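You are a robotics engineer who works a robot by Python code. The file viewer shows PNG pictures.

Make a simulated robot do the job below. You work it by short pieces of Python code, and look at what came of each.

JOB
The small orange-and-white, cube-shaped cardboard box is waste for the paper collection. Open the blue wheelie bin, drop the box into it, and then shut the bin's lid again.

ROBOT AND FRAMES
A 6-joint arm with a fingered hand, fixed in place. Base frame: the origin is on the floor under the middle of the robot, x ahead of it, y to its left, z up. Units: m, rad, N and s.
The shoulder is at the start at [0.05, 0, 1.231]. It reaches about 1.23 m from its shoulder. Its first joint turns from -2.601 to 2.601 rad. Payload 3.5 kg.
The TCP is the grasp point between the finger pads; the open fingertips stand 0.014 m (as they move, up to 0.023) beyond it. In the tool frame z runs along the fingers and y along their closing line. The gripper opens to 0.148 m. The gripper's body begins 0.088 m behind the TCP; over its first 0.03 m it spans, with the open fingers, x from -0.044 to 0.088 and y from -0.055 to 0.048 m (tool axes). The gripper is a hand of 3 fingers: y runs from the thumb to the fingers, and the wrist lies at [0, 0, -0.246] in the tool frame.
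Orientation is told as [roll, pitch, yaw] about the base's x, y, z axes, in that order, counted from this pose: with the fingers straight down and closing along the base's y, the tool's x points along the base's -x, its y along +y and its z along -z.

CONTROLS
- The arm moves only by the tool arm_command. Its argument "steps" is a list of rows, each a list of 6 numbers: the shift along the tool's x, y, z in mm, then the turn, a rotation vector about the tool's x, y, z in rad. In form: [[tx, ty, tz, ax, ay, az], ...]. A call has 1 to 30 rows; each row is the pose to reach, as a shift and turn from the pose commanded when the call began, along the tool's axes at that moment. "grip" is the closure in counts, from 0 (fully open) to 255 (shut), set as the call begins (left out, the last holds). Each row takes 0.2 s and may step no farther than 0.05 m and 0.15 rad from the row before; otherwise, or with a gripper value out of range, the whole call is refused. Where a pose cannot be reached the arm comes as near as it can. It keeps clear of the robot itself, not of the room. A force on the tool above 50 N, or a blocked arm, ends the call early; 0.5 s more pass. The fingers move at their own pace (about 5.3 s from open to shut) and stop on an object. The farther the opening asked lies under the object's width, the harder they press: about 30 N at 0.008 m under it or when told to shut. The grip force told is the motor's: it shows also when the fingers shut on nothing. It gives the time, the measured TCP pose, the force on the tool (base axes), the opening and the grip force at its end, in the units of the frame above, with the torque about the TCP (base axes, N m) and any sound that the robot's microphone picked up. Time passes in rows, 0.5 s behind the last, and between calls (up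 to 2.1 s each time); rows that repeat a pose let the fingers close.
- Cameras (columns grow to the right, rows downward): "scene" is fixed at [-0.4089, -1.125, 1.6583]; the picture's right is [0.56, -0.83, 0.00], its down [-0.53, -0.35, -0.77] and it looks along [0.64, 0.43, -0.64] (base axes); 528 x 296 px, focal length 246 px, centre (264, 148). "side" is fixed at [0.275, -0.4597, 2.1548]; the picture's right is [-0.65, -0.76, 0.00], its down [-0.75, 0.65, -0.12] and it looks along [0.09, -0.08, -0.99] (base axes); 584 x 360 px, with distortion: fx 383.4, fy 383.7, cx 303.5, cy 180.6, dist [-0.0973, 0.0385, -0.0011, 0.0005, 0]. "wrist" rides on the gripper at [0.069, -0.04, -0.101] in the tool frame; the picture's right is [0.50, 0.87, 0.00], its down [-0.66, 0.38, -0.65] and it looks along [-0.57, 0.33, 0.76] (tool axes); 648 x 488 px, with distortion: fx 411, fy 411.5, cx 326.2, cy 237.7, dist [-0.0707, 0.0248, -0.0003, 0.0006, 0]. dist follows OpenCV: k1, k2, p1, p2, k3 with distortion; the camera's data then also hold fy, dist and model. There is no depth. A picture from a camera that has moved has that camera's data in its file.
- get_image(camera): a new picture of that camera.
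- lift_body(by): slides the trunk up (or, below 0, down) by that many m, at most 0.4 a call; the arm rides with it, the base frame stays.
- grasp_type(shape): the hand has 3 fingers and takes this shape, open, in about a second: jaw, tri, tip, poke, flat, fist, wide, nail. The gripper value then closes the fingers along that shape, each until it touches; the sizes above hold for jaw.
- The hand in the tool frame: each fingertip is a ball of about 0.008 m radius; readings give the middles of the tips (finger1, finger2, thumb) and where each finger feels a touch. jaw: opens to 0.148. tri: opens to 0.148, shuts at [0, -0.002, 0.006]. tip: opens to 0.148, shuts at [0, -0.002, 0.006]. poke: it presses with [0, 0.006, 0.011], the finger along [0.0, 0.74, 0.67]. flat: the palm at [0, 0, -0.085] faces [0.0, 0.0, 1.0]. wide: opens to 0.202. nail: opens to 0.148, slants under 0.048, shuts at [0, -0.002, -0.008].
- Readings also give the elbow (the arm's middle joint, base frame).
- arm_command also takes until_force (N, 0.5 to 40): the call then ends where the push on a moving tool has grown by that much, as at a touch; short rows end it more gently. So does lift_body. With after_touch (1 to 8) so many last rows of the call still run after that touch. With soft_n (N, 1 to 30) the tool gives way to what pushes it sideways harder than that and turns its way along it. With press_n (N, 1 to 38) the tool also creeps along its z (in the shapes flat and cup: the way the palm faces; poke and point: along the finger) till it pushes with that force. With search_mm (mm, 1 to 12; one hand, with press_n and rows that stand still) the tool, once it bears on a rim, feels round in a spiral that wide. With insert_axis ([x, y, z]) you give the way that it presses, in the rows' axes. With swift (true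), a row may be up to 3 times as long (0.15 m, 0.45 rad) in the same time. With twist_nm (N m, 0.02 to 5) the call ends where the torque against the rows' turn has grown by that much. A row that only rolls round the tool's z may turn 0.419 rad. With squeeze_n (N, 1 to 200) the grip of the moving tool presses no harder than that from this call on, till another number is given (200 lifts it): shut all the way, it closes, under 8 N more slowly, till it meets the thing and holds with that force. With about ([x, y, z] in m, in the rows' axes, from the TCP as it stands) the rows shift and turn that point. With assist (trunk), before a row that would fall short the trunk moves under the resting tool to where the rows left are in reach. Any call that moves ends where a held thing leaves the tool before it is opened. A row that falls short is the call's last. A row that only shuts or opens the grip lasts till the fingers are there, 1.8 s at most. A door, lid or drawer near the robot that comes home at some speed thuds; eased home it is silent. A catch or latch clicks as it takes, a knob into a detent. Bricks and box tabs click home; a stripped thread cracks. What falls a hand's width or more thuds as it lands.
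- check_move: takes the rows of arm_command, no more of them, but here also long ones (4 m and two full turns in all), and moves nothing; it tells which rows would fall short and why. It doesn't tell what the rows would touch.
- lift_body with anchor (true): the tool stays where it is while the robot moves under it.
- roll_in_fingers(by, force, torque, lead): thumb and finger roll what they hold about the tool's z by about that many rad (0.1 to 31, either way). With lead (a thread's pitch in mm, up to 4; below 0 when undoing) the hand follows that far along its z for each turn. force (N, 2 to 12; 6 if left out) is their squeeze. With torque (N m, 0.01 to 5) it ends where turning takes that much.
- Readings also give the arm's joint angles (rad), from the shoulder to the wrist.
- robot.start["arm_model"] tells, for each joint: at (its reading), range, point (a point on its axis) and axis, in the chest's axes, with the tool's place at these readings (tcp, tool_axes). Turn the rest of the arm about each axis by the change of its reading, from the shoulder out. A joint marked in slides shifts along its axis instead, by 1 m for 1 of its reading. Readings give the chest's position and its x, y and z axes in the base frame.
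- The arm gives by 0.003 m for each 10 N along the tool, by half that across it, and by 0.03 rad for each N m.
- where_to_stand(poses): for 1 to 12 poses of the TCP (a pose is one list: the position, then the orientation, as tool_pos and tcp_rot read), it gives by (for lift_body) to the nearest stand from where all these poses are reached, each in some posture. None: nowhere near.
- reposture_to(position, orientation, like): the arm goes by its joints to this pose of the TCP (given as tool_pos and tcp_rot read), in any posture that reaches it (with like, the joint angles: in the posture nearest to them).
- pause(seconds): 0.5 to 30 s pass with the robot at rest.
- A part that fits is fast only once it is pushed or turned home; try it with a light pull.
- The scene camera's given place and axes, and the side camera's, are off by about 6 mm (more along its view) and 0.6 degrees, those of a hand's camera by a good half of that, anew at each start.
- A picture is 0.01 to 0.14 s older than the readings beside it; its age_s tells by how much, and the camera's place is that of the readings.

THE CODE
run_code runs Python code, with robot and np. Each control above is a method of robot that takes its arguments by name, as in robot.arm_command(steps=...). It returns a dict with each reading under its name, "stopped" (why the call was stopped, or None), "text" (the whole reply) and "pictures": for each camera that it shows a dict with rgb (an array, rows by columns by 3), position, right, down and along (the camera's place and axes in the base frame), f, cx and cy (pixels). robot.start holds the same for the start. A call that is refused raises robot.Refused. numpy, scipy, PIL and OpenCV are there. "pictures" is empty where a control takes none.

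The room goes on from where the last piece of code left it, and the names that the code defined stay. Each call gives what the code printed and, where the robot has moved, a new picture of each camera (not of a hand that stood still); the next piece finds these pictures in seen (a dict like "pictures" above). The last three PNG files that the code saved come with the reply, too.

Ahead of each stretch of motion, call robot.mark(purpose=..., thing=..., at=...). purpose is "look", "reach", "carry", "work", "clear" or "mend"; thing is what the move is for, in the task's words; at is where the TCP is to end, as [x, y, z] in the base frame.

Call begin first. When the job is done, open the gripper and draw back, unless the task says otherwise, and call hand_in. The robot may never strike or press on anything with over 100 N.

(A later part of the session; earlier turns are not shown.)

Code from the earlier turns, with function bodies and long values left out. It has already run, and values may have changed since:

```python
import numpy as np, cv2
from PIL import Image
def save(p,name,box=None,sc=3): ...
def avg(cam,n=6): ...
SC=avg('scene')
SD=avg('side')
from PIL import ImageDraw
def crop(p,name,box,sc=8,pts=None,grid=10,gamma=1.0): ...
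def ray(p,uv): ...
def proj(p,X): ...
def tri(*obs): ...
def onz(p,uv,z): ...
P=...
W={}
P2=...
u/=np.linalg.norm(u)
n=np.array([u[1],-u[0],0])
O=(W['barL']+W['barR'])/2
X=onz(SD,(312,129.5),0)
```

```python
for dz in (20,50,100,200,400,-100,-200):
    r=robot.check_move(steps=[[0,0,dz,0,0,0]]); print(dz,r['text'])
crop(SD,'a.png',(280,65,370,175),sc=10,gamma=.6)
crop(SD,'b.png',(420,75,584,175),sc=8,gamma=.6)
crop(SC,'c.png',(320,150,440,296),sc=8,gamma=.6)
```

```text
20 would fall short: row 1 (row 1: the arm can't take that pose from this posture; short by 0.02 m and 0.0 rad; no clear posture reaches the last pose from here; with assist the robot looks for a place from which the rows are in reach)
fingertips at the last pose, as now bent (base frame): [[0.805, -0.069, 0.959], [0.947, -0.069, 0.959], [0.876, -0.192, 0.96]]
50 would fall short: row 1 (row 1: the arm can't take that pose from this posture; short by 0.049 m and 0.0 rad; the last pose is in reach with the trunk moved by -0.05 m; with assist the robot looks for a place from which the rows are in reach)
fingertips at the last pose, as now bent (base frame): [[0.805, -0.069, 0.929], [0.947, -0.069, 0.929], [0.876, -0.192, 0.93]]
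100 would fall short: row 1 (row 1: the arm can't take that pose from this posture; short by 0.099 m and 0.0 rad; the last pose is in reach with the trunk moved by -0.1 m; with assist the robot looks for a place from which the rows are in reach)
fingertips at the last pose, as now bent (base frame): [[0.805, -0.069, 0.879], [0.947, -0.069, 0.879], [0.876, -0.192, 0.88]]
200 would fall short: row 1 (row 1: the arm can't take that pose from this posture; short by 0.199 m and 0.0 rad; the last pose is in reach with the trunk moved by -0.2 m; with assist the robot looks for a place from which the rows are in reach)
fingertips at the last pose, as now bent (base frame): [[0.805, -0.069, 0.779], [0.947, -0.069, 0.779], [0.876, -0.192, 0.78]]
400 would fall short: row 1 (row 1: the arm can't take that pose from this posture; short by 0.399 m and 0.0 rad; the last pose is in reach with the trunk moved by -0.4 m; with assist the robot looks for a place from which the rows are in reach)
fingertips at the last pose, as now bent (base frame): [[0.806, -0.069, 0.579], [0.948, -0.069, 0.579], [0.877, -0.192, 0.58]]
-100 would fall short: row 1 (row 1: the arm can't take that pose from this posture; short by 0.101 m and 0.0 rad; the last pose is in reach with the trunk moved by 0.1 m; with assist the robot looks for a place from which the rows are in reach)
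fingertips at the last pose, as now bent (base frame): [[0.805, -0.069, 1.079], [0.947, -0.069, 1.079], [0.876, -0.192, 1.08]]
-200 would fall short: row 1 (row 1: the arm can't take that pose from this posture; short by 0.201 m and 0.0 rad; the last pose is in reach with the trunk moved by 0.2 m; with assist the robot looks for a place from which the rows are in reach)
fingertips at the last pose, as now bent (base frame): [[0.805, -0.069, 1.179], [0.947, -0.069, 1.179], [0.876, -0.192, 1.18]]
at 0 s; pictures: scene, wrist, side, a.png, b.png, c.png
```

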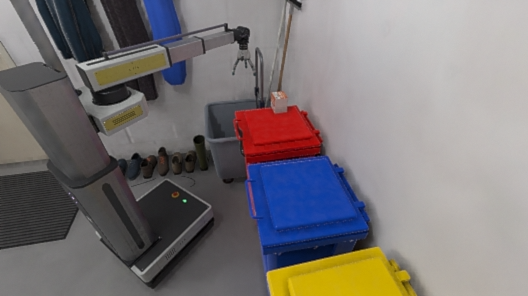

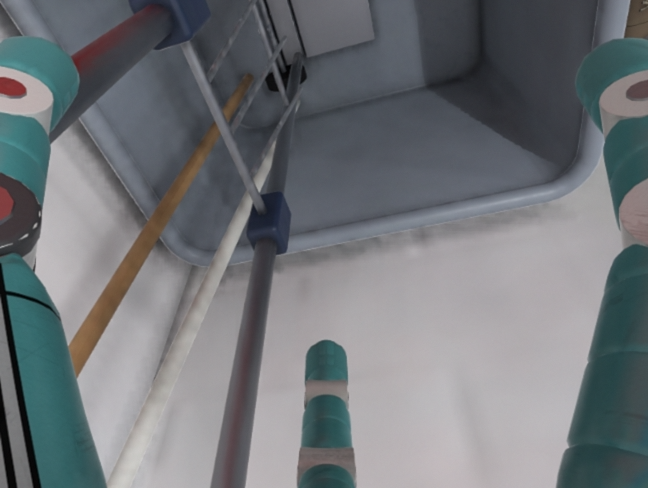

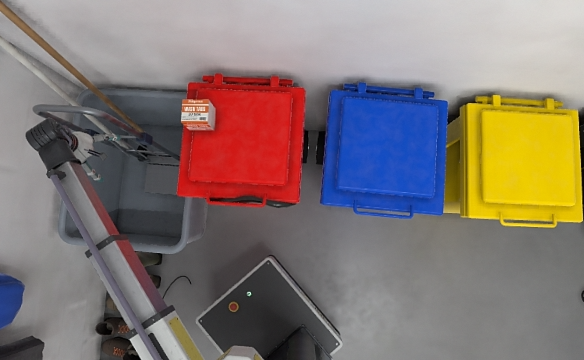

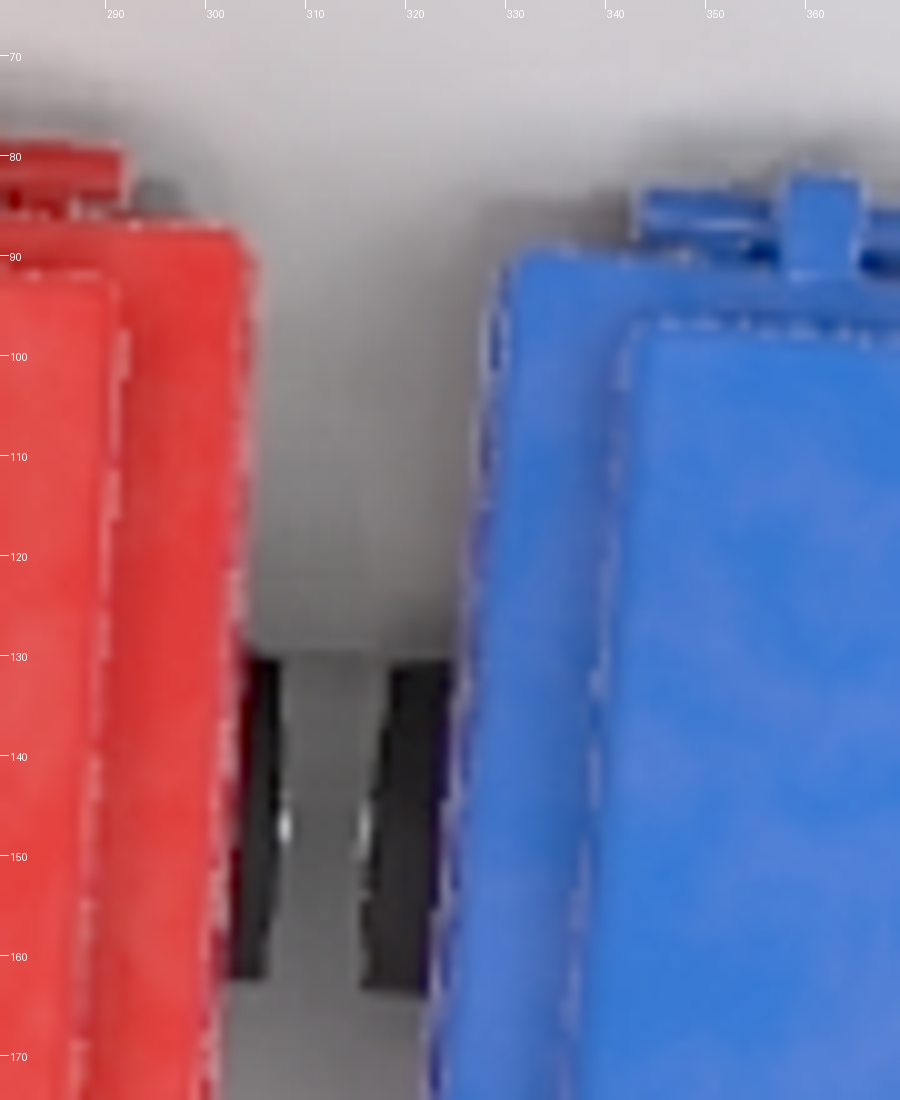

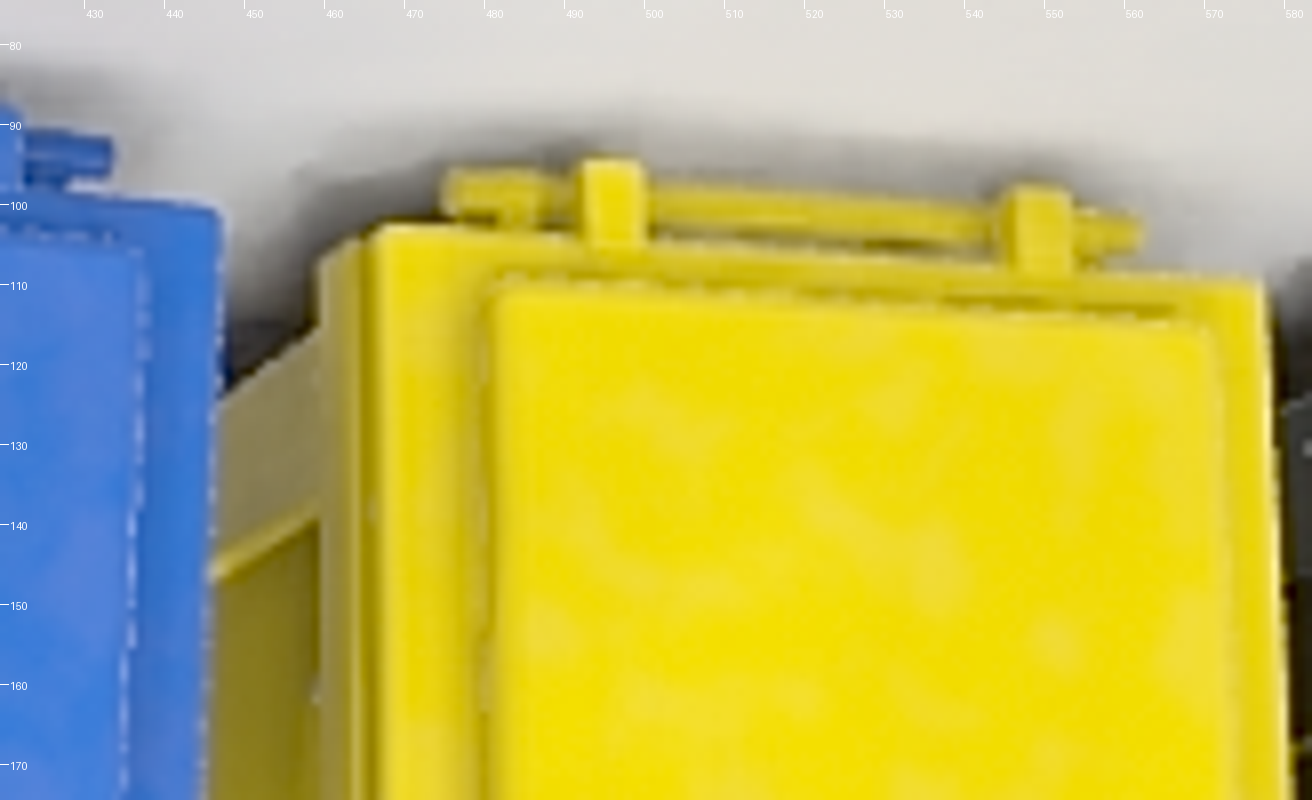

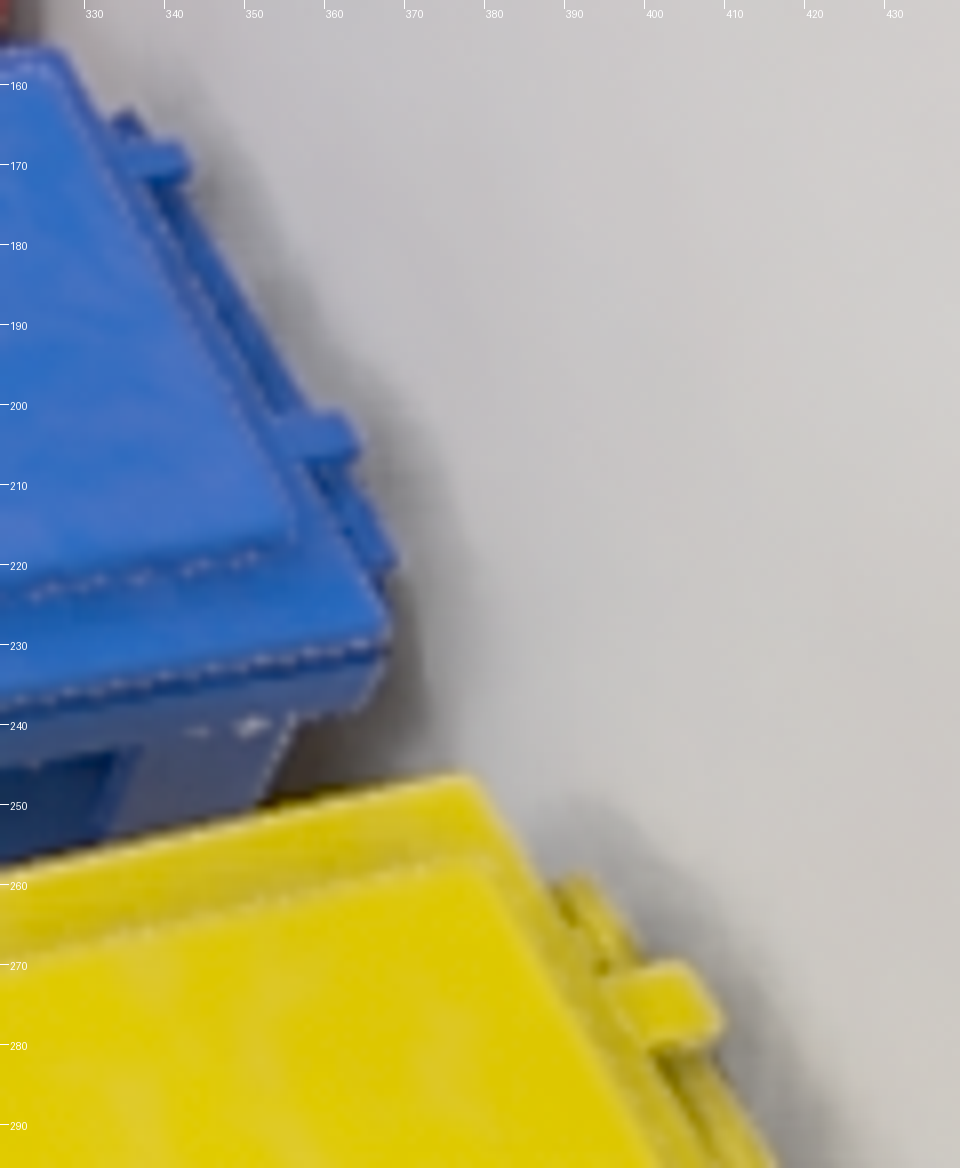

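```python
from scipy.spatial.transform import Rotation as Rot
from scipy.optimize import least_squares
AM=robot.start['arm_model']
R0=np.diag([-1.,1,-1])
def Rof(rpy): return Rot.from_euler('xyz',rpy).as_matrix()@R0
def rpyof(R): return Rot.from_matrix(R@R0.T).as_euler('xyz')
def fk(q,h):
    p=np.array(AM['tcp'],float);R=Rot.from_matrix(np.array(AM['tool_axes']).T).as_matrix()
    for i in range(6,-1,-1):
        a=np.array(AM['axis'][i],float)
        if np.linalg.norm(a)<.5: continue
        a/=np.linalg.norm(a); d=q[i]-AM['at'][i]
        if AM['slides'][i]: p=p+a*d
        else:
            M=Rot.from_rotvec(a*d).as_matrix();c=np.array(AM['point'][i]);p=c+M@(p-c);R=M@R
    return p+[0,0,h],R
L=0.2457
def ik(p,R,q0):
    w=p-L*R[:,2];h=w[2]-0.0001
    r=np.hypot(w[0]-.05,w[1]);q1=-np.arctan2(w[1],w[0]-.05);e=(r-0.8335)/2
    def f(x):
        return Rot.from_matrix(fk([q1,0,.1918+e,.2018+e,*x],h)[1].T@R).as_rotvec()
    x=least_squares(f,q0[4:]).x
    return np.array([q1,0,.1918+e,.2018+e,*x]),h
Z=np.array([0,0,1.])
def B(a,b,z): return O+a*u+b*n+z*Z
def toB(X): X=np.array(X)-O; return np.stack([X@u,X@n,X@Z],-1)
def Rhand(phi,flip=False):
    z=np.cos(phi)*n+np.sin(phi)*Z; x=u*(-1 if flip else 1); return np.stack([x,np.cross(z,x),z],1)
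q0=np.array(robot.start['joint angles'])
print(fk(q0,1.2305))
for flip in (False,True):
    q=q0
    for ph,nn,z in ((-18,-.56,.8),(-18,-.48,.8),(0,-.47,.88),(25,-.42,.98),(45,-.35,1.05),(45,-.12,1.05)):
        q,h=ik(B(0,nn,z),Rhand(np.radians(ph),flip),q);print(flip,ph,q,h)
X,e=tri((SC,(262,103)),(SD,(146,138)));print('rack clip',toB(X),e)
X,e=tri((SC,(261,58)),(SD,(98,113)));print('rack top',toB(X),e)
print('tcp',toB(robot.start['tool_pos']))
```

```text
(array([ 0.8765, -0.1111,  0.9849]), array([[-1.    ,  0.0016, -0.0004],
       [ 0.0016,  1.    , -0.002 ],
       [ 0.0004, -0.002 , -1.    ]]))
False -18 [ 1.8904  0.      0.0162  0.0262  1.2188 -1.1114 -1.4093] 0.8758254755179247
False -18 [ 1.755   0.      0.0372  0.0472  1.1909 -0.9849 -1.3534] 0.8758254755179247
False 0 [ 1.7582  0.      0.0367  0.0467  1.5708 -0.9535 -1.5707] 0.8799
False 25 [ 1.6533  0.      0.0593  0.0693  2.1269 -0.9284 -1.9272] 0.8760626930903102
False 45 [ 1.5162  0.      0.1017  0.1117  2.5631 -1.0057 -2.2576] 0.8761638638624654
False 45 [ 1.3367  0.      0.1956  0.2056  2.6722 -0.9155 -2.4474] 0.8761638638624654
True -18 [ 1.8904  0.      0.0162  0.0262  1.2188 -1.1114 -4.5508] 0.8758254755179247
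True -18 [ 1.755   0.      0.0372  0.0472  1.1909 -0.9849 -4.495 ] 0.8758254755179247
True 0 [ 1.7582  0.      0.0367  0.0467  1.5708 -0.9535 -4.7123] 0.8799
True 25 [ 1.6533  0.      0.0593  0.0693  2.1269 -0.9284 -5.0688] 0.8760626930903102
True 45 [ 1.5162  0.      0.1017  0.1117  2.5631 -1.0057 -5.3992] 0.8761638638624654
True 45 [ 1.3367  0.      0.1956  0.2056  2.6722 -0.9155 -5.589 ] 0.8761638638624654
rack clip [ 0.8918 -0.2638  0.7629] [0.002971497699757183, 0.0029714976997569243]
rack top [ 0.9047 -0.2651  1.0866] [0.0015804841907607998, 0.001580484190760811]
tcp [ 0.9455 -0.367   0.9851]
at 0 s; pictures: none, as the robot has not moved
```

```python
from scipy.spatial.transform import Slerp
ST={'r':robot.start}
def cur():
    r=ST['r'];return np.array(r['tool_pos']),Rof(r['tcp_rot'])
CMD=list(cur())
def sample(f,vmax=.04,wmax=.11,ramp=3,N=None,endramp=None):
    S=np.linspace(0,1,401);Ps=[f(s) for s in S]
    d=[max(np.linalg.norm(b[0]-a[0])/vmax,np.linalg.norm(Rot.from_matrix(a[1].T@b[1]).as_rotvec())/wmax) for a,b in zip(Ps,Ps[1:])]
    c=np.r_[0,np.cumsum(d)];T=c[-1]
    er=ramp if endramp is None else endramp
    k=N or 1
    while True:
        i=np.arange(k);v=np.minimum(1,np.minimum((i+1)/(ramp+1),(k-i)/(er+1)))
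        if v.sum()>=T or N: break
        k+=1
    t=np.cumsum(v)/v.sum()*T
    return [f(s) for s in np.interp(t,c+np.arange(401)*1e-9,S)]
def rows(poses,ref=None):
    p0,Rr=ref or CMD
    return [[*(1000*Rr.T@(p-p0)).tolist(),*Rot.from_matrix(Rr.T@R).as_rotvec().tolist()] for p,R in poses]
def show(r):
    ST['r']=r;print(r['text']);p,R=cur()
    print('tcpB',toB(p),'tipsB',toB(p+np.array(r['fingertips'])@R.T).tolist().__repr__()[:0],np.round(toB(p+np.array(r['fingertips'])@R.T),4).tolist())
    print('cmd err',p-CMD[0],Rot.from_matrix(R@CMD[1].T).as_rotvec())
def go(poses,**kw):
    r=robot.arm_command(steps=rows(poses),**kw)
    CMD[:]=poses[-1]
    show(r)
    if r['stopped']: CMD[:]=cur()
    return r
def lift(by,**kw):
    r=robot.lift_body(by=by,**kw); CMD[0]=CMD[0]+by*Z; show(r)
    if r['stopped']: CMD[:]=cur()
    return r
def wrist(P): return P[0]-L*P[1][:,2]
def bez(C,s):
    C=[np.array(c,float) for c in C]
    while len(C)>1: C=[a*(1-s)+b*s for a,b in zip(C,C[1:])]
    return C[0]
def sm(x): x=np.clip(x,0,1);return x*x*(3-2*x)
w0=wrist(CMD);h0=w0[2]
R1=Rhand(np.radians(-25));w1=B(0,-.787,h0)
sl=Slerp([0,1],Rot.from_matrix([CMD[1],R1]))
def f(s):
    w=bez([w0,B(.72,-.56,h0),B(.22,-.44,h0),w1],s);R=sl(np.clip(s*.6+.4*sm(s),0,1)).as_matrix()
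    return w+L*R[:,2],R
P1=sample(f,vmax=.044)
print(len(P1));q=q0
tips=np.array(robot.start['fingertips'])
for p,R in P1:
    q,h=ik(p,R,q);print(np.round(q,2),np.round(toB(p+tips@R.T),3).tolist())
print(robot.check_move(steps=rows(P1))['text'])
```

```text
29
[ 0.13  0.    0.18  0.19  0.   -1.56 -1.69] [[0.917, -0.454, 0.978], [1.017, -0.353, 0.981], [0.88, -0.316, 0.979]]
[ 0.14  0.    0.17  0.18  0.02 -1.53 -1.65] [[0.904, -0.468, 0.976], [1.0, -0.363, 0.984], [0.861, -0.332, 0.978]]
[ 0.16  0.    0.15  0.16  0.04 -1.49 -1.61] [[0.886, -0.483, 0.975], [0.974, -0.372, 0.988], [0.834, -0.351, 0.977]]
[ 0.2   0.    0.13  0.14  0.07 -1.44 -1.55] [[0.863, -0.496, 0.975], [0.94, -0.378, 0.995], [0.8, -0.369, 0.976]]
[ 0.23  0.    0.11  0.12  0.09 -1.38 -1.5 ] [[0.841, -0.502, 0.975], [0.906, -0.378, 1.003], [0.767, -0.381, 0.976]]
[ 0.28  0.    0.1   0.11  0.12 -1.33 -1.46] [[0.819, -0.504, 0.978], [0.87, -0.375, 1.011], [0.734, -0.39, 0.976]]
[ 0.33  0.    0.08  0.09  0.15 -1.27 -1.43] [[0.796, -0.501, 0.981], [0.834, -0.37, 1.02], [0.701, -0.395, 0.977]]
[ 0.38  0.    0.07  0.08  0.18 -1.22 -1.4 ] [[0.772, -0.497, 0.986], [0.796, -0.363, 1.03], [0.669, -0.399, 0.979]]
[ 0.44  0.    0.06  0.07  0.22 -1.17 -1.37] [[0.747, -0.49, 0.992], [0.756, -0.356, 1.039], [0.636, -0.402, 0.981]]
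[ 0.5   0.    0.05  0.06  0.26 -1.13 -1.35] [[0.72, -0.481, 0.999], [0.715, -0.348, 1.05], [0.602, -0.403, 0.983]]
[ 0.57  0.    0.04  0.05  0.3  -1.09 -1.34] [[0.692, -0.471, 1.007], [0.671, -0.341, 1.06], [0.568, -0.403, 0.986]]
[ 0.64  0.    0.03  0.04  0.35 -1.05 -1.33] [[0.661, -0.461, 1.016], [0.627, -0.334, 1.071], [0.534, -0.404, 0.99]]
[ 0.71  0.    0.03  0.04  0.4  -1.02 -1.33] [[0.629, -0.45, 1.026], [0.58, -0.329, 1.081], [0.498, -0.404, 0.993]]
[ 0.79  0.    0.02  0.03  0.45 -0.99 -1.33] [[0.594, -0.44, 1.037], [0.532, -0.325, 1.091], [0.462, -0.405, 0.998]]
[ 0.87  0.    0.02  0.03  0.51 -0.96 -1.33] [[0.557, -0.431, 1.048], [0.482, -0.323, 1.101], [0.425, -0.406, 1.002]]
[ 0.95  0.    0.01  0.02  0.57 -0.95 -1.34] [[0.518, -0.423, 1.06], [0.431, -0.323, 1.111], [0.387, -0.409, 1.007]]
[ 1.03  0.    0.01  0.02  0.63 -0.94 -1.34] [[0.478, -0.417, 1.071], [0.38, -0.326, 1.119], [0.35, -0.412, 1.011]]
[ 1.11  0.    0.01  0.02  0.69 -0.93 -1.35] [[0.438, -0.413, 1.083], [0.33, -0.332, 1.127], [0.312, -0.418, 1.016]]
[ 1.19  0.    0.01  0.02  0.75 -0.93 -1.35] [[0.397, -0.412, 1.094], [0.281, -0.341, 1.134], [0.276, -0.425, 1.021]]
[ 1.28  0.    0.01  0.02  0.8  -0.93 -1.35] [[0.355, -0.414, 1.105], [0.232, -0.352, 1.14], [0.239, -0.435, 1.025]]
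[ 1.35  0.    0.01  0.02  0.85 -0.94 -1.35] [[0.314, -0.419, 1.115], [0.185, -0.367, 1.145], [0.203, -0.447, 1.03]]
[ 1.43  0.    0.01  0.02  0.9  -0.96 -1.35] [[0.272, -0.428, 1.124], [0.139, -0.386, 1.15], [0.168, -0.461, 1.034]]
[ 1.51  0.    0.01  0.02  0.94 -0.98 -1.35] [[0.232, -0.44, 1.133], [0.095, -0.407, 1.153], [0.134, -0.478, 1.037]]
[ 1.59  0.    0.01  0.02  0.98 -1.   -1.34] [[0.192, -0.456, 1.141], [0.053, -0.432, 1.156], [0.101, -0.499, 1.041]]
[ 1.67  0.    0.01  0.02  1.01 -1.03 -1.34] [[0.155, -0.475, 1.148], [0.014, -0.46, 1.158], [0.069, -0.522, 1.044]]
[ 1.75  0.    0.02  0.03  1.04 -1.06 -1.34] [[0.119, -0.499, 1.154], [-0.023, -0.491, 1.16], [0.04, -0.548, 1.047]]
[ 1.82  0.    0.02  0.03  1.06 -1.09 -1.34] [[0.094, -0.519, 1.158], [-0.048, -0.516, 1.161], [0.019, -0.57, 1.049]]
[ 1.86  0.    0.02  0.03  1.08 -1.11 -1.34] [[0.079, -0.533, 1.16], [-0.064, -0.533, 1.161], [0.006, -0.585, 1.05]]
[ 1.88  0.    0.02  0.03  1.08 -1.12 -1.35] [[0.071, -0.541, 1.161], [-0.071, -0.542, 1.162], [-0.0, -0.593, 1.05]]
every row is in reach
fingertips at the last pose, as now bent (base frame): [[0.125, -0.591, 1.162], [0.023, -0.689, 1.161], [0.038, -0.602, 1.05]]
at 0 s; pictures: scene, wrist, side
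```

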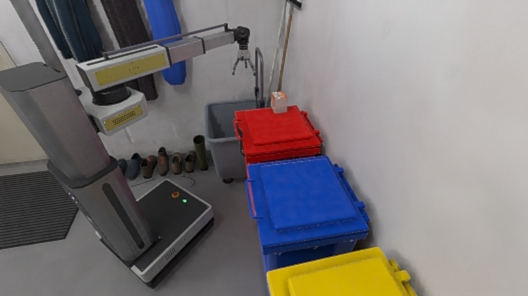

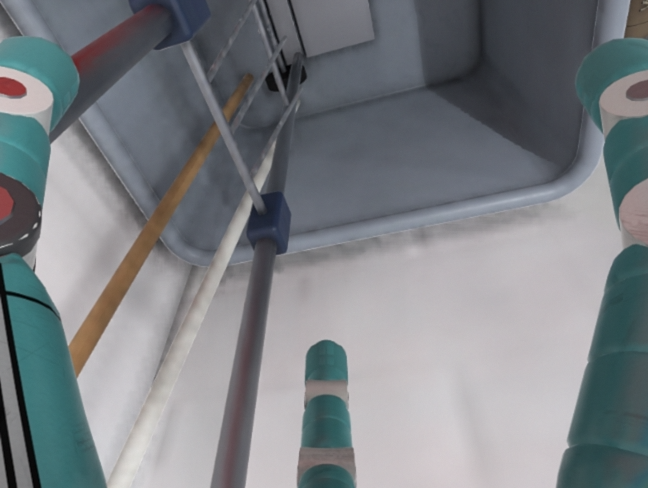

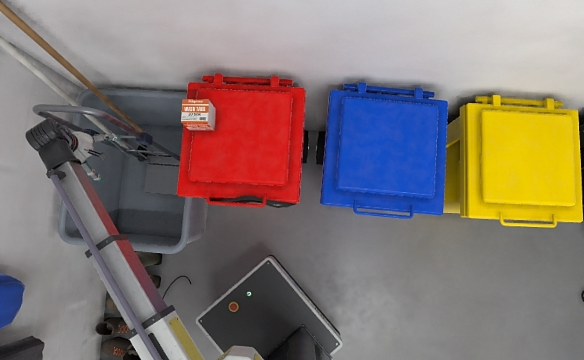

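```python
robot.mark(purpose='reach',thing="handle of the blue wheelie bin's lid",at=(P1[-1][0]-0.325*Z).tolist())
r=go(P1,grip=100)
WA=avg('wrist',3)
if not r['stopped']:
    r=lift(-0.325)
WB=avg('wrist',4)
Image.fromarray(WA['rgb']).save('a.png')
```

```text
time_s: 6.3
tool_pos: [0.0573, -0.6241, 1.1274]
tcp_rot: [1.131, 0.002, -2.377]
wrist_force: [-0.2, 0.3, 0.0]
torque: [0.0, -0.01, 0.02]
opening: 0.0899
grip_force: 0.1
shape: jaw
fingertips: [[0.0447, 0.0256, 0.0056], [-0.0454, 0.0264, 0.006], [-0.0008, -0.0532, 0.0063]]
joint angles: [1.874, 0.0, 0.019, 0.028, 1.079, -1.121, -1.34]
elbow: [-0.0666, -0.3714, 1.2297]
joints allow a turn about the tool's z of: [4.363, -1.571]
trunk travel left (down, up): [-0.746, 0.224]
chest position: [0.0002, 0.0004, 1.2309]
chest axes: [[1.0, 0.0, 0.0], [0.0, 1.0, 0.0], [0.0, 0.0, 1.0]]
tcpB [-0.0008 -0.5638  1.1274] tipsB  [[0.0438, -0.5477, 1.1483], [-0.0463, -0.5472, 1.1486], [-0.0015, -0.5807, 1.0766]]
cmd err [-0.0002 -0.001   0.0004] [ 0.0039  0.001  -0.0016]
time_s: 10.3
tool_pos: [0.0592, -0.6251, 0.8022]
tcp_rot: [1.133, 0.002, -2.378]
wrist_force: [1.3, 0.4, -0.2]
torque: [0.01, -0.02, -0.05]
opening: 0.0899
grip_force: 0.0
shape: jaw
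fingertips: [[0.0447, 0.0256, 0.0056], [-0.0454, 0.0264, 0.006], [-0.0008, -0.0532, 0.0063]]
joint angles: [1.874, 0.0, 0.019, 0.026, 1.08, -1.121, -1.342]
elbow: [-0.0655, -0.369, 0.9071]
trunk travel left (down, up): [-0.421, 0.549]
chest position: [0.0006, -0.0003, 0.9068]
chest axes: [[1.0, 0.0, 0.0], [0.0, 1.0, 0.0001], [0.0, -0.0001, 1.0]]
tcpB [-0.0001 -0.5617  0.8022] tipsB  [[0.0445, -0.5457, 0.8231], [-0.0456, -0.5452, 0.8235], [-0.0008, -0.5786, 0.7513]]
cmd err [ 0.0017 -0.002   0.0002] [ 0.0024 -0.0004 -0.0026]
at 10 s; pictures: scene, wrist, side, a.png
```

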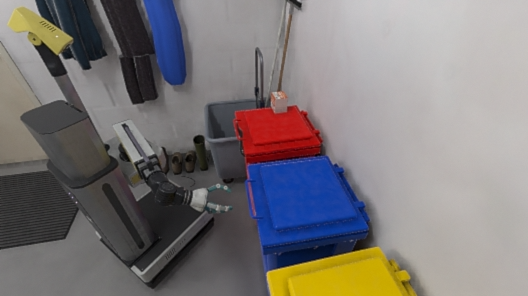

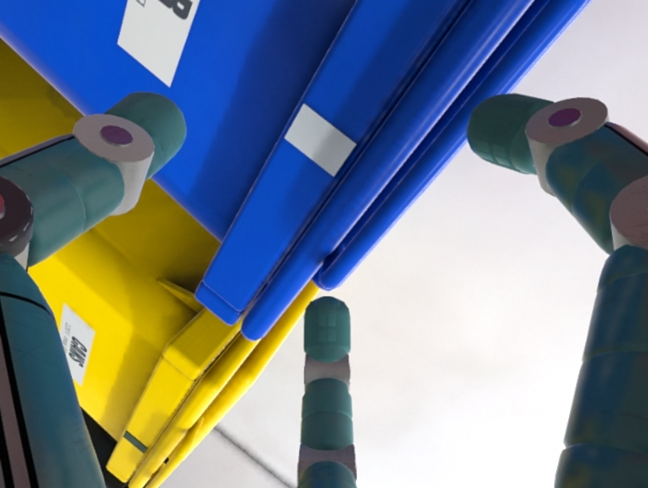

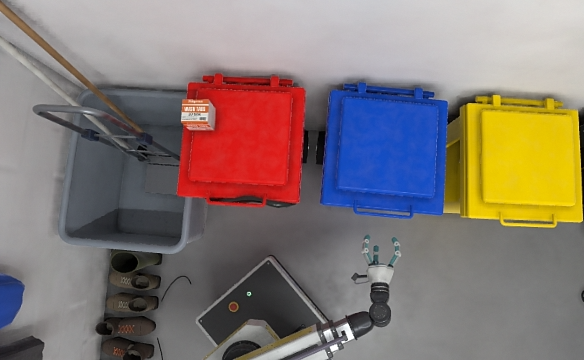

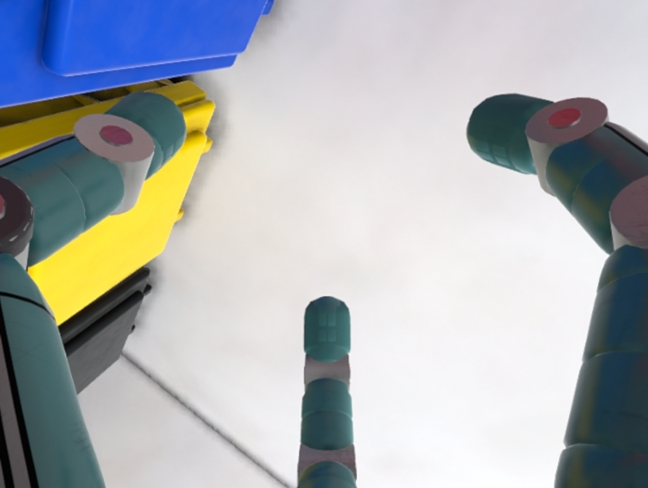

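```python
SC1=avg('scene');SD1=avg('side')
p,R=cur();tipsW=p+np.array(ST['r']['fingertips'])@R.T
print('cam',toB(WB['position']))
crop(WB,'a.png',(180,0,620,360),sc=3,grid=20,gamma=.7,pts=np.r_[proj(WB,tipsW),proj(WB,[W['FR'],W['hR'],W['hL'],(W['hR']+W['hL'])/2])])
crop(SC1,'b.png',(175,165,275,235),sc=12,pts=proj(SC1,tipsW),gamma=.8)
crop(SD1,'c.png',(335,190,435,300),sc=10,pts=proj(SD1,tipsW),gamma=.8)
```

```text
cam [ 0.0699 -0.6707  0.8101]
at 10 s; pictures: a.png, b.png, c.png
```

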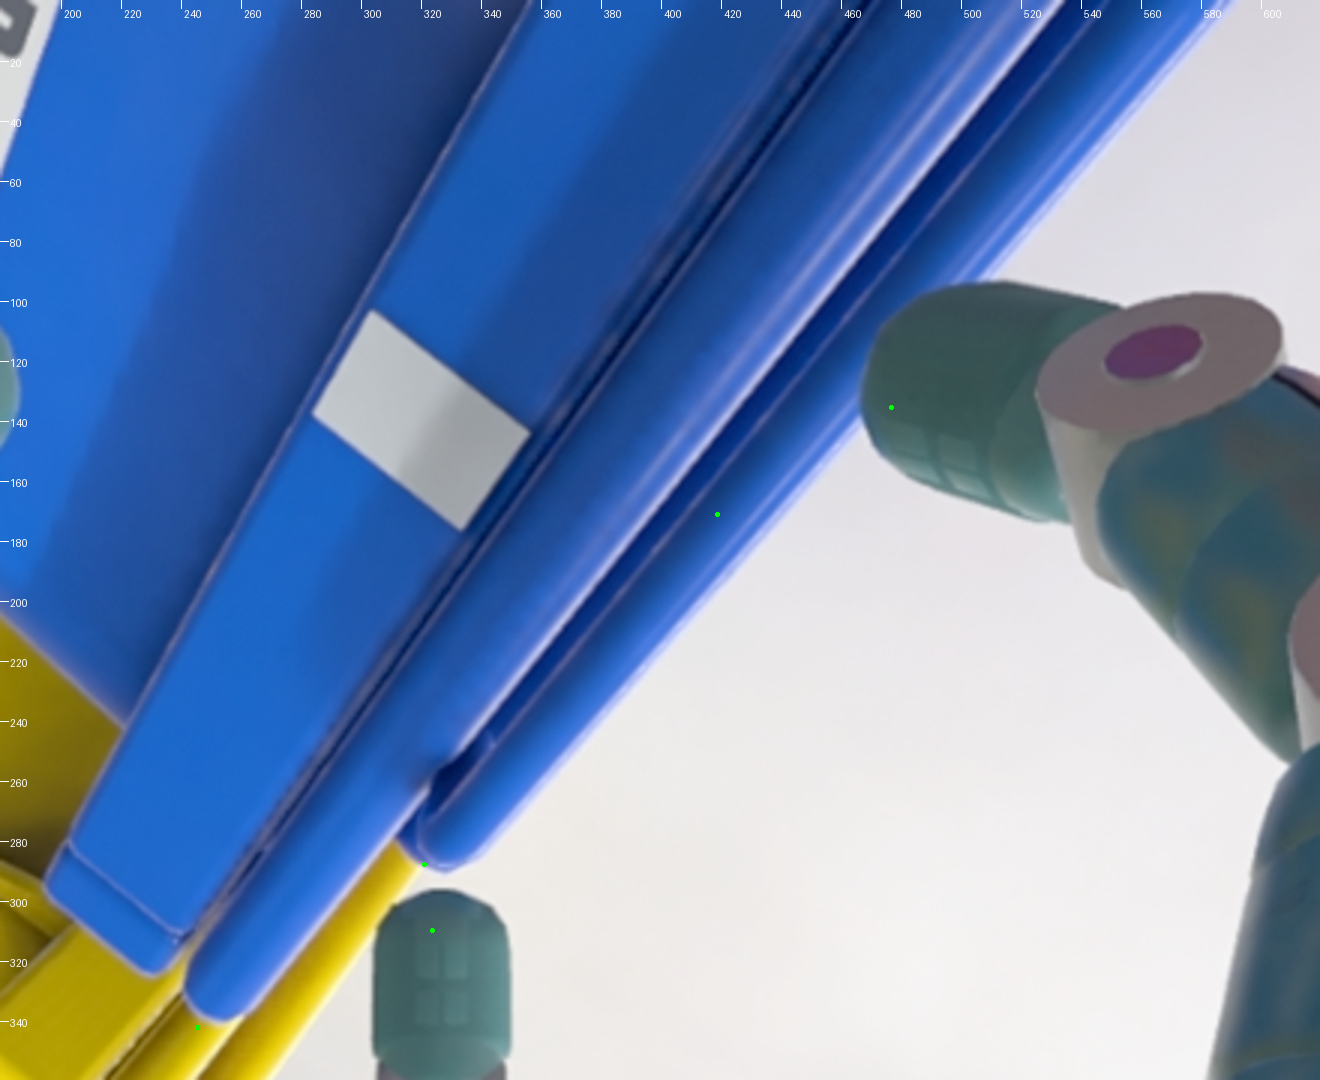

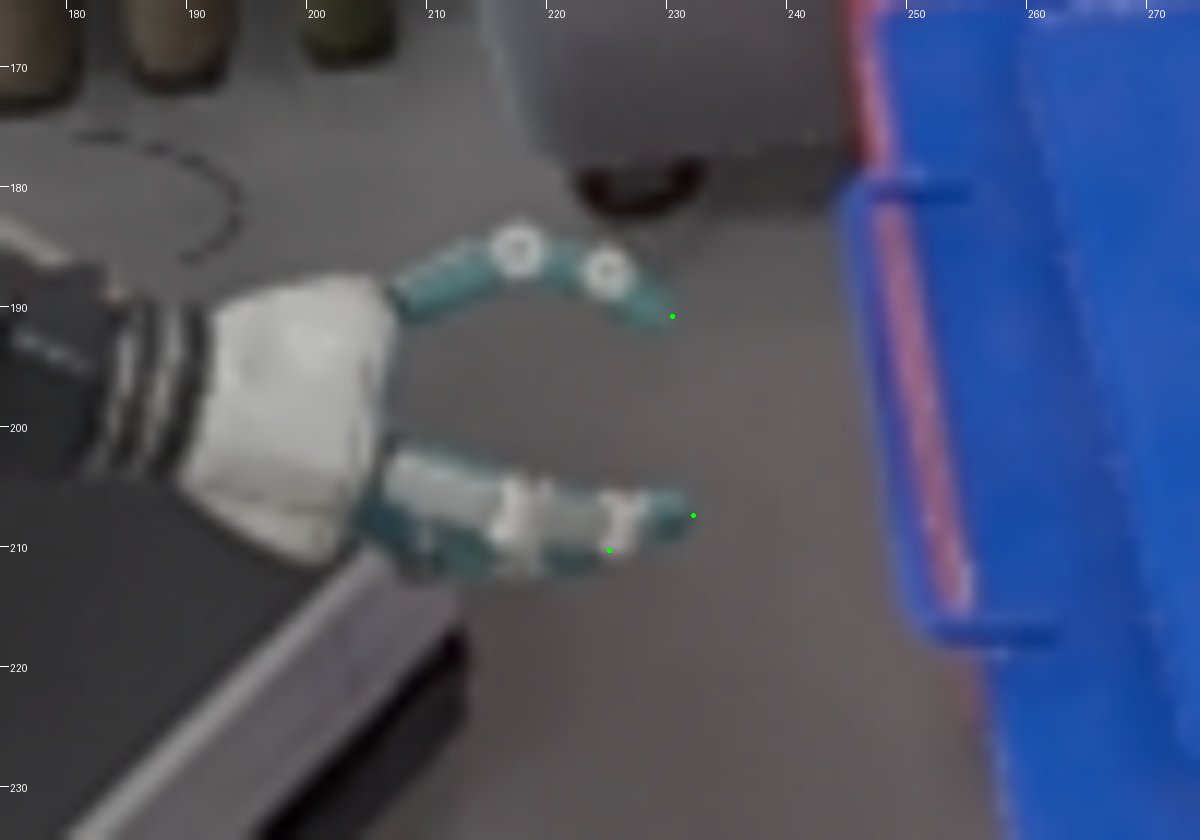

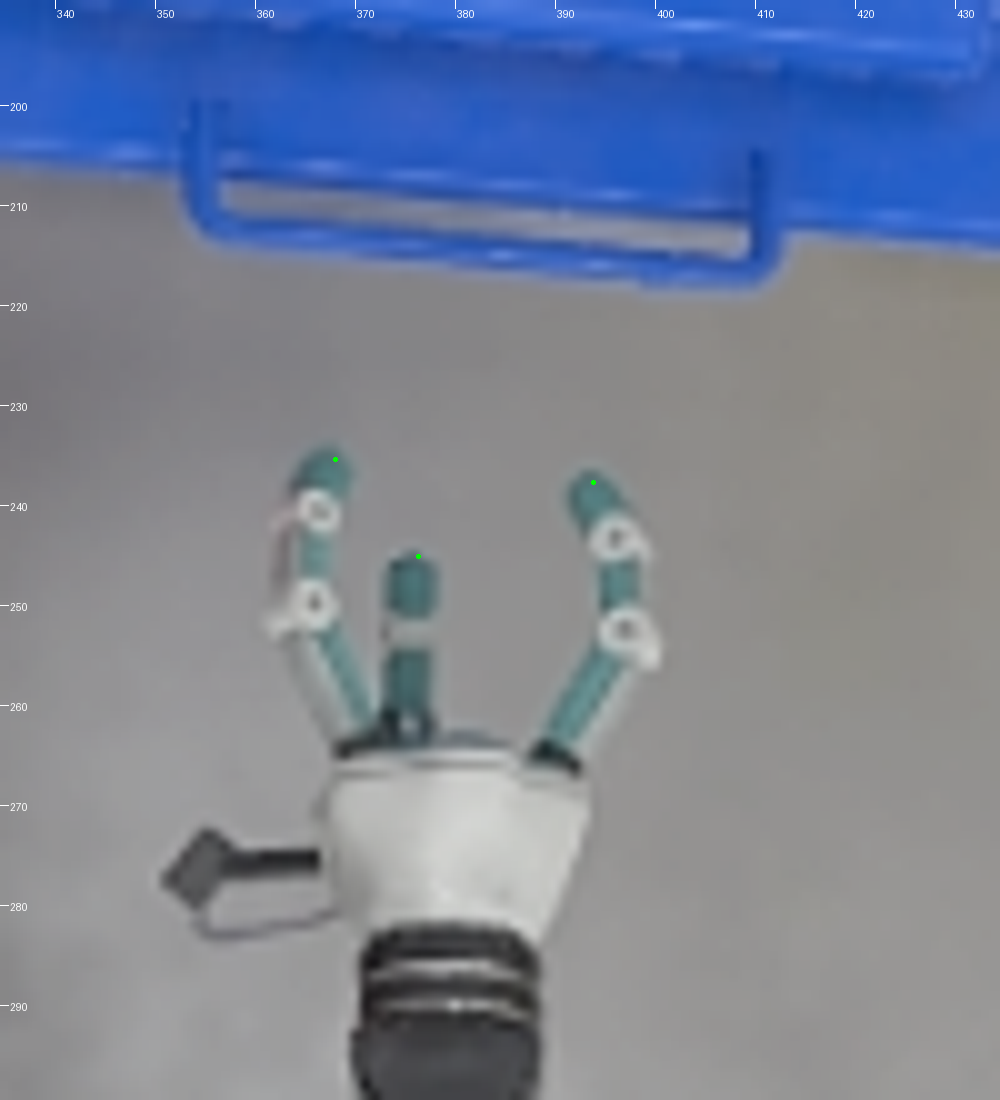

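```python
def onn(p,uv,nn):
    o,r=ray(p,uv);return toB(o+r*(nn-(o-O)@n)/(r@n))
def px(x,y): return (180+x/3-.5,y/3-.5)
for name,pts,nn in (('bar top',[(1237,0),(850,440),(600,725),(490,848)],-.466),('bar bot',[(1100,15),(920,230),(660,545),(495,738)],-.466),
  ('lid top',[(1063,0),(900,200),(640,510),(460,730),(255,1005)],-.44),('lid bot',[(880,0),(720,205),(460,565),(300,795),(190,960)],-.44),
  ('collar top',[(530,432),(460,530),(185,928)],-.44),('collar bot',[(372,310),(312,412),(70,840),(530,0)],-.44)):
    print(name,[np.round(onn(WB,px(*a),nn),4).tolist() for a in pts])
for nm,a,k in (('FR',px(220,1020),'FR'),('hR',px(450,840),'hR')):
    X,e=tri((WB,a),(SD,P[k][1]));print(nm,toB(X),e)
crop(WA,'a.png',(0,0,330,488),sc=3,grid=20,gamma=.8,pts=proj(WA,[W['BR'],W['tBR'],W['tFR'],W['barR'],W['kR']]))
```

```text
bar top [[0.095, -0.466, 0.8302], [0.0204, -0.466, 0.8298], [-0.0501, -0.466, 0.8297], [-0.09, -0.466, 0.8294]]
bar bot [[0.0848, -0.466, 0.8177], [0.0507, -0.466, 0.8172], [-0.0138, -0.466, 0.8168], [-0.0674, -0.466, 0.8156]]
lid top [[0.0854, -0.44, 0.8129], [0.0499, -0.44, 0.8123], [-0.0213, -0.44, 0.8102], [-0.0891, -0.44, 0.809], [-0.2068, -0.44, 0.8114]]
lid bot [[0.0709, -0.44, 0.7902], [0.0321, -0.44, 0.7883], [-0.0557, -0.44, 0.7874], [-0.1344, -0.44, 0.7877], [-0.2092, -0.44, 0.789]]
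collar top [[-0.0225, -0.44, 0.7836], [-0.0491, -0.44, 0.7832], [-0.1999, -0.44, 0.7826]]
collar bot [[-0.0225, -0.44, 0.7437], [-0.0487, -0.44, 0.7432], [-0.2015, -0.44, 0.7416], [0.0401, -0.44, 0.7409]]
FR [-0.2148 -0.4474  0.8065] [0.0015733197150567318, 0.0015733197150567528]
hR [-0.0985 -0.4659  0.8225] [0.002671129204936791, 0.002671129204936766]
at 10 s; pictures: a.png
```

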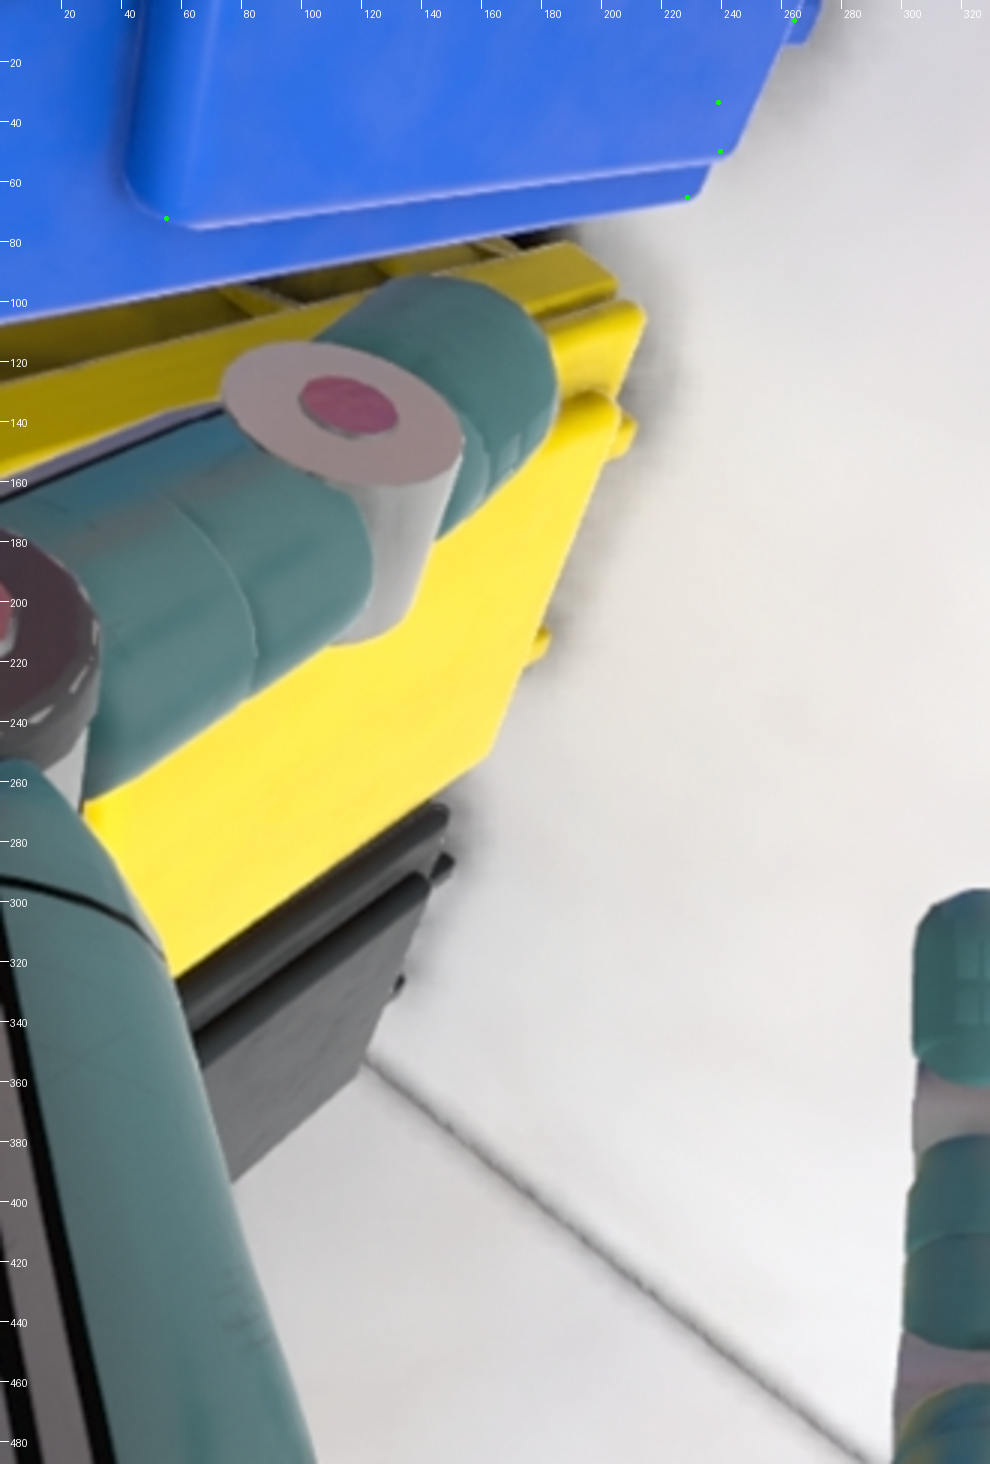

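```python
H=wrist(CMD)[2];print(H)
def pose_tip(nn,z,tip,uu=0.,h=None):
    h=H if h is None else h
    ty,tz=tip;rr=np.hypot(ty,tz+L);phi=np.arcsin((z-h)/rr)-np.arctan2(ty,tz+L)
    R=Rhand(phi);return B(uu,nn,z)-R@np.array([0,ty,tz]),R
FT=(0.036,0.006)
a=toB(CMD[0]+CMD[1]@np.array([0,*FT]));print(a)
def f(s):
    c=bez([a[1:],(-.535,.785),(-.50,.780),(-.463,.780)],s);return pose_tip(c[0],c[1],FT)
Ps=sample(f,vmax=.016,ramp=1,endramp=3);print(len(Ps))
print(robot.check_move(steps=rows(Ps))['text'])
robot.mark(purpose='reach',thing="handle of the blue wheelie bin's lid",at=Ps[-1][0].tolist())
r=go(Ps,grip=35)
WC=avg('wrist',3);SC2=avg('scene');SD2=avg('side')
p,R=cur();tipsW=p+np.array(ST['r']['fingertips'])@R.T
crop(SC2,'b.png',(195,165,295,235),sc=12,pts=proj(SC2,tipsW),gamma=.8)
crop(SD2,'c.png',(335,180,435,270),sc=10,pts=proj(SD2,tipsW),gamma=.8)
```

```text
0.9057987715013924
[ 0.     -0.5437  0.8321]
9
every row is in reach
fingertips at the last pose, as now bent (base frame): [[0.157, -0.661, 0.772], [0.092, -0.724, 0.772], [0.091, -0.658, 0.709]]
time_s: 12.4
tool_pos: [0.1107, -0.6793, 0.7548]
tcp_rot: [0.907, 0.003, -2.377]
wrist_force: [0.0, 0.2, 0.7]
torque: [-0.01, 0.0, 0.05]
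opening: 0.1279
grip_force: 0.2
shape: jaw
fingertips: [[0.0616, 0.0359, 0.0071], [-0.0622, 0.0358, 0.0058], [0.0007, -0.0716, 0.0067]]
joint angles: [1.707, 0.0, 0.047, 0.056, 0.789, -1.061, -1.115]
elbow: [-0.0122, -0.4393, 0.9052]
joints allow a turn about the tool's z of: [4.014, -1.745]
trunk travel left (down, up): [-0.421, 0.549]
chest position: [0.0006, -0.0003, 0.907]
chest axes: [[1.0, 0.0, 0.0], [0.0, 1.0, 0.0001], [0.0, -0.0001, 1.0]]
tcpB [-0.0006 -0.487   0.7548] tipsB  [[0.0609, -0.4591, 0.7789], [-0.0629, -0.4604, 0.7792], [0.0003, -0.5258, 0.6943]]
cmd err [ 0.0015 -0.0025 -0.0004] [ 0.0051  0.0007 -0.0015]
at 12 s; pictures: scene, wrist, side, b.png, c.png
```

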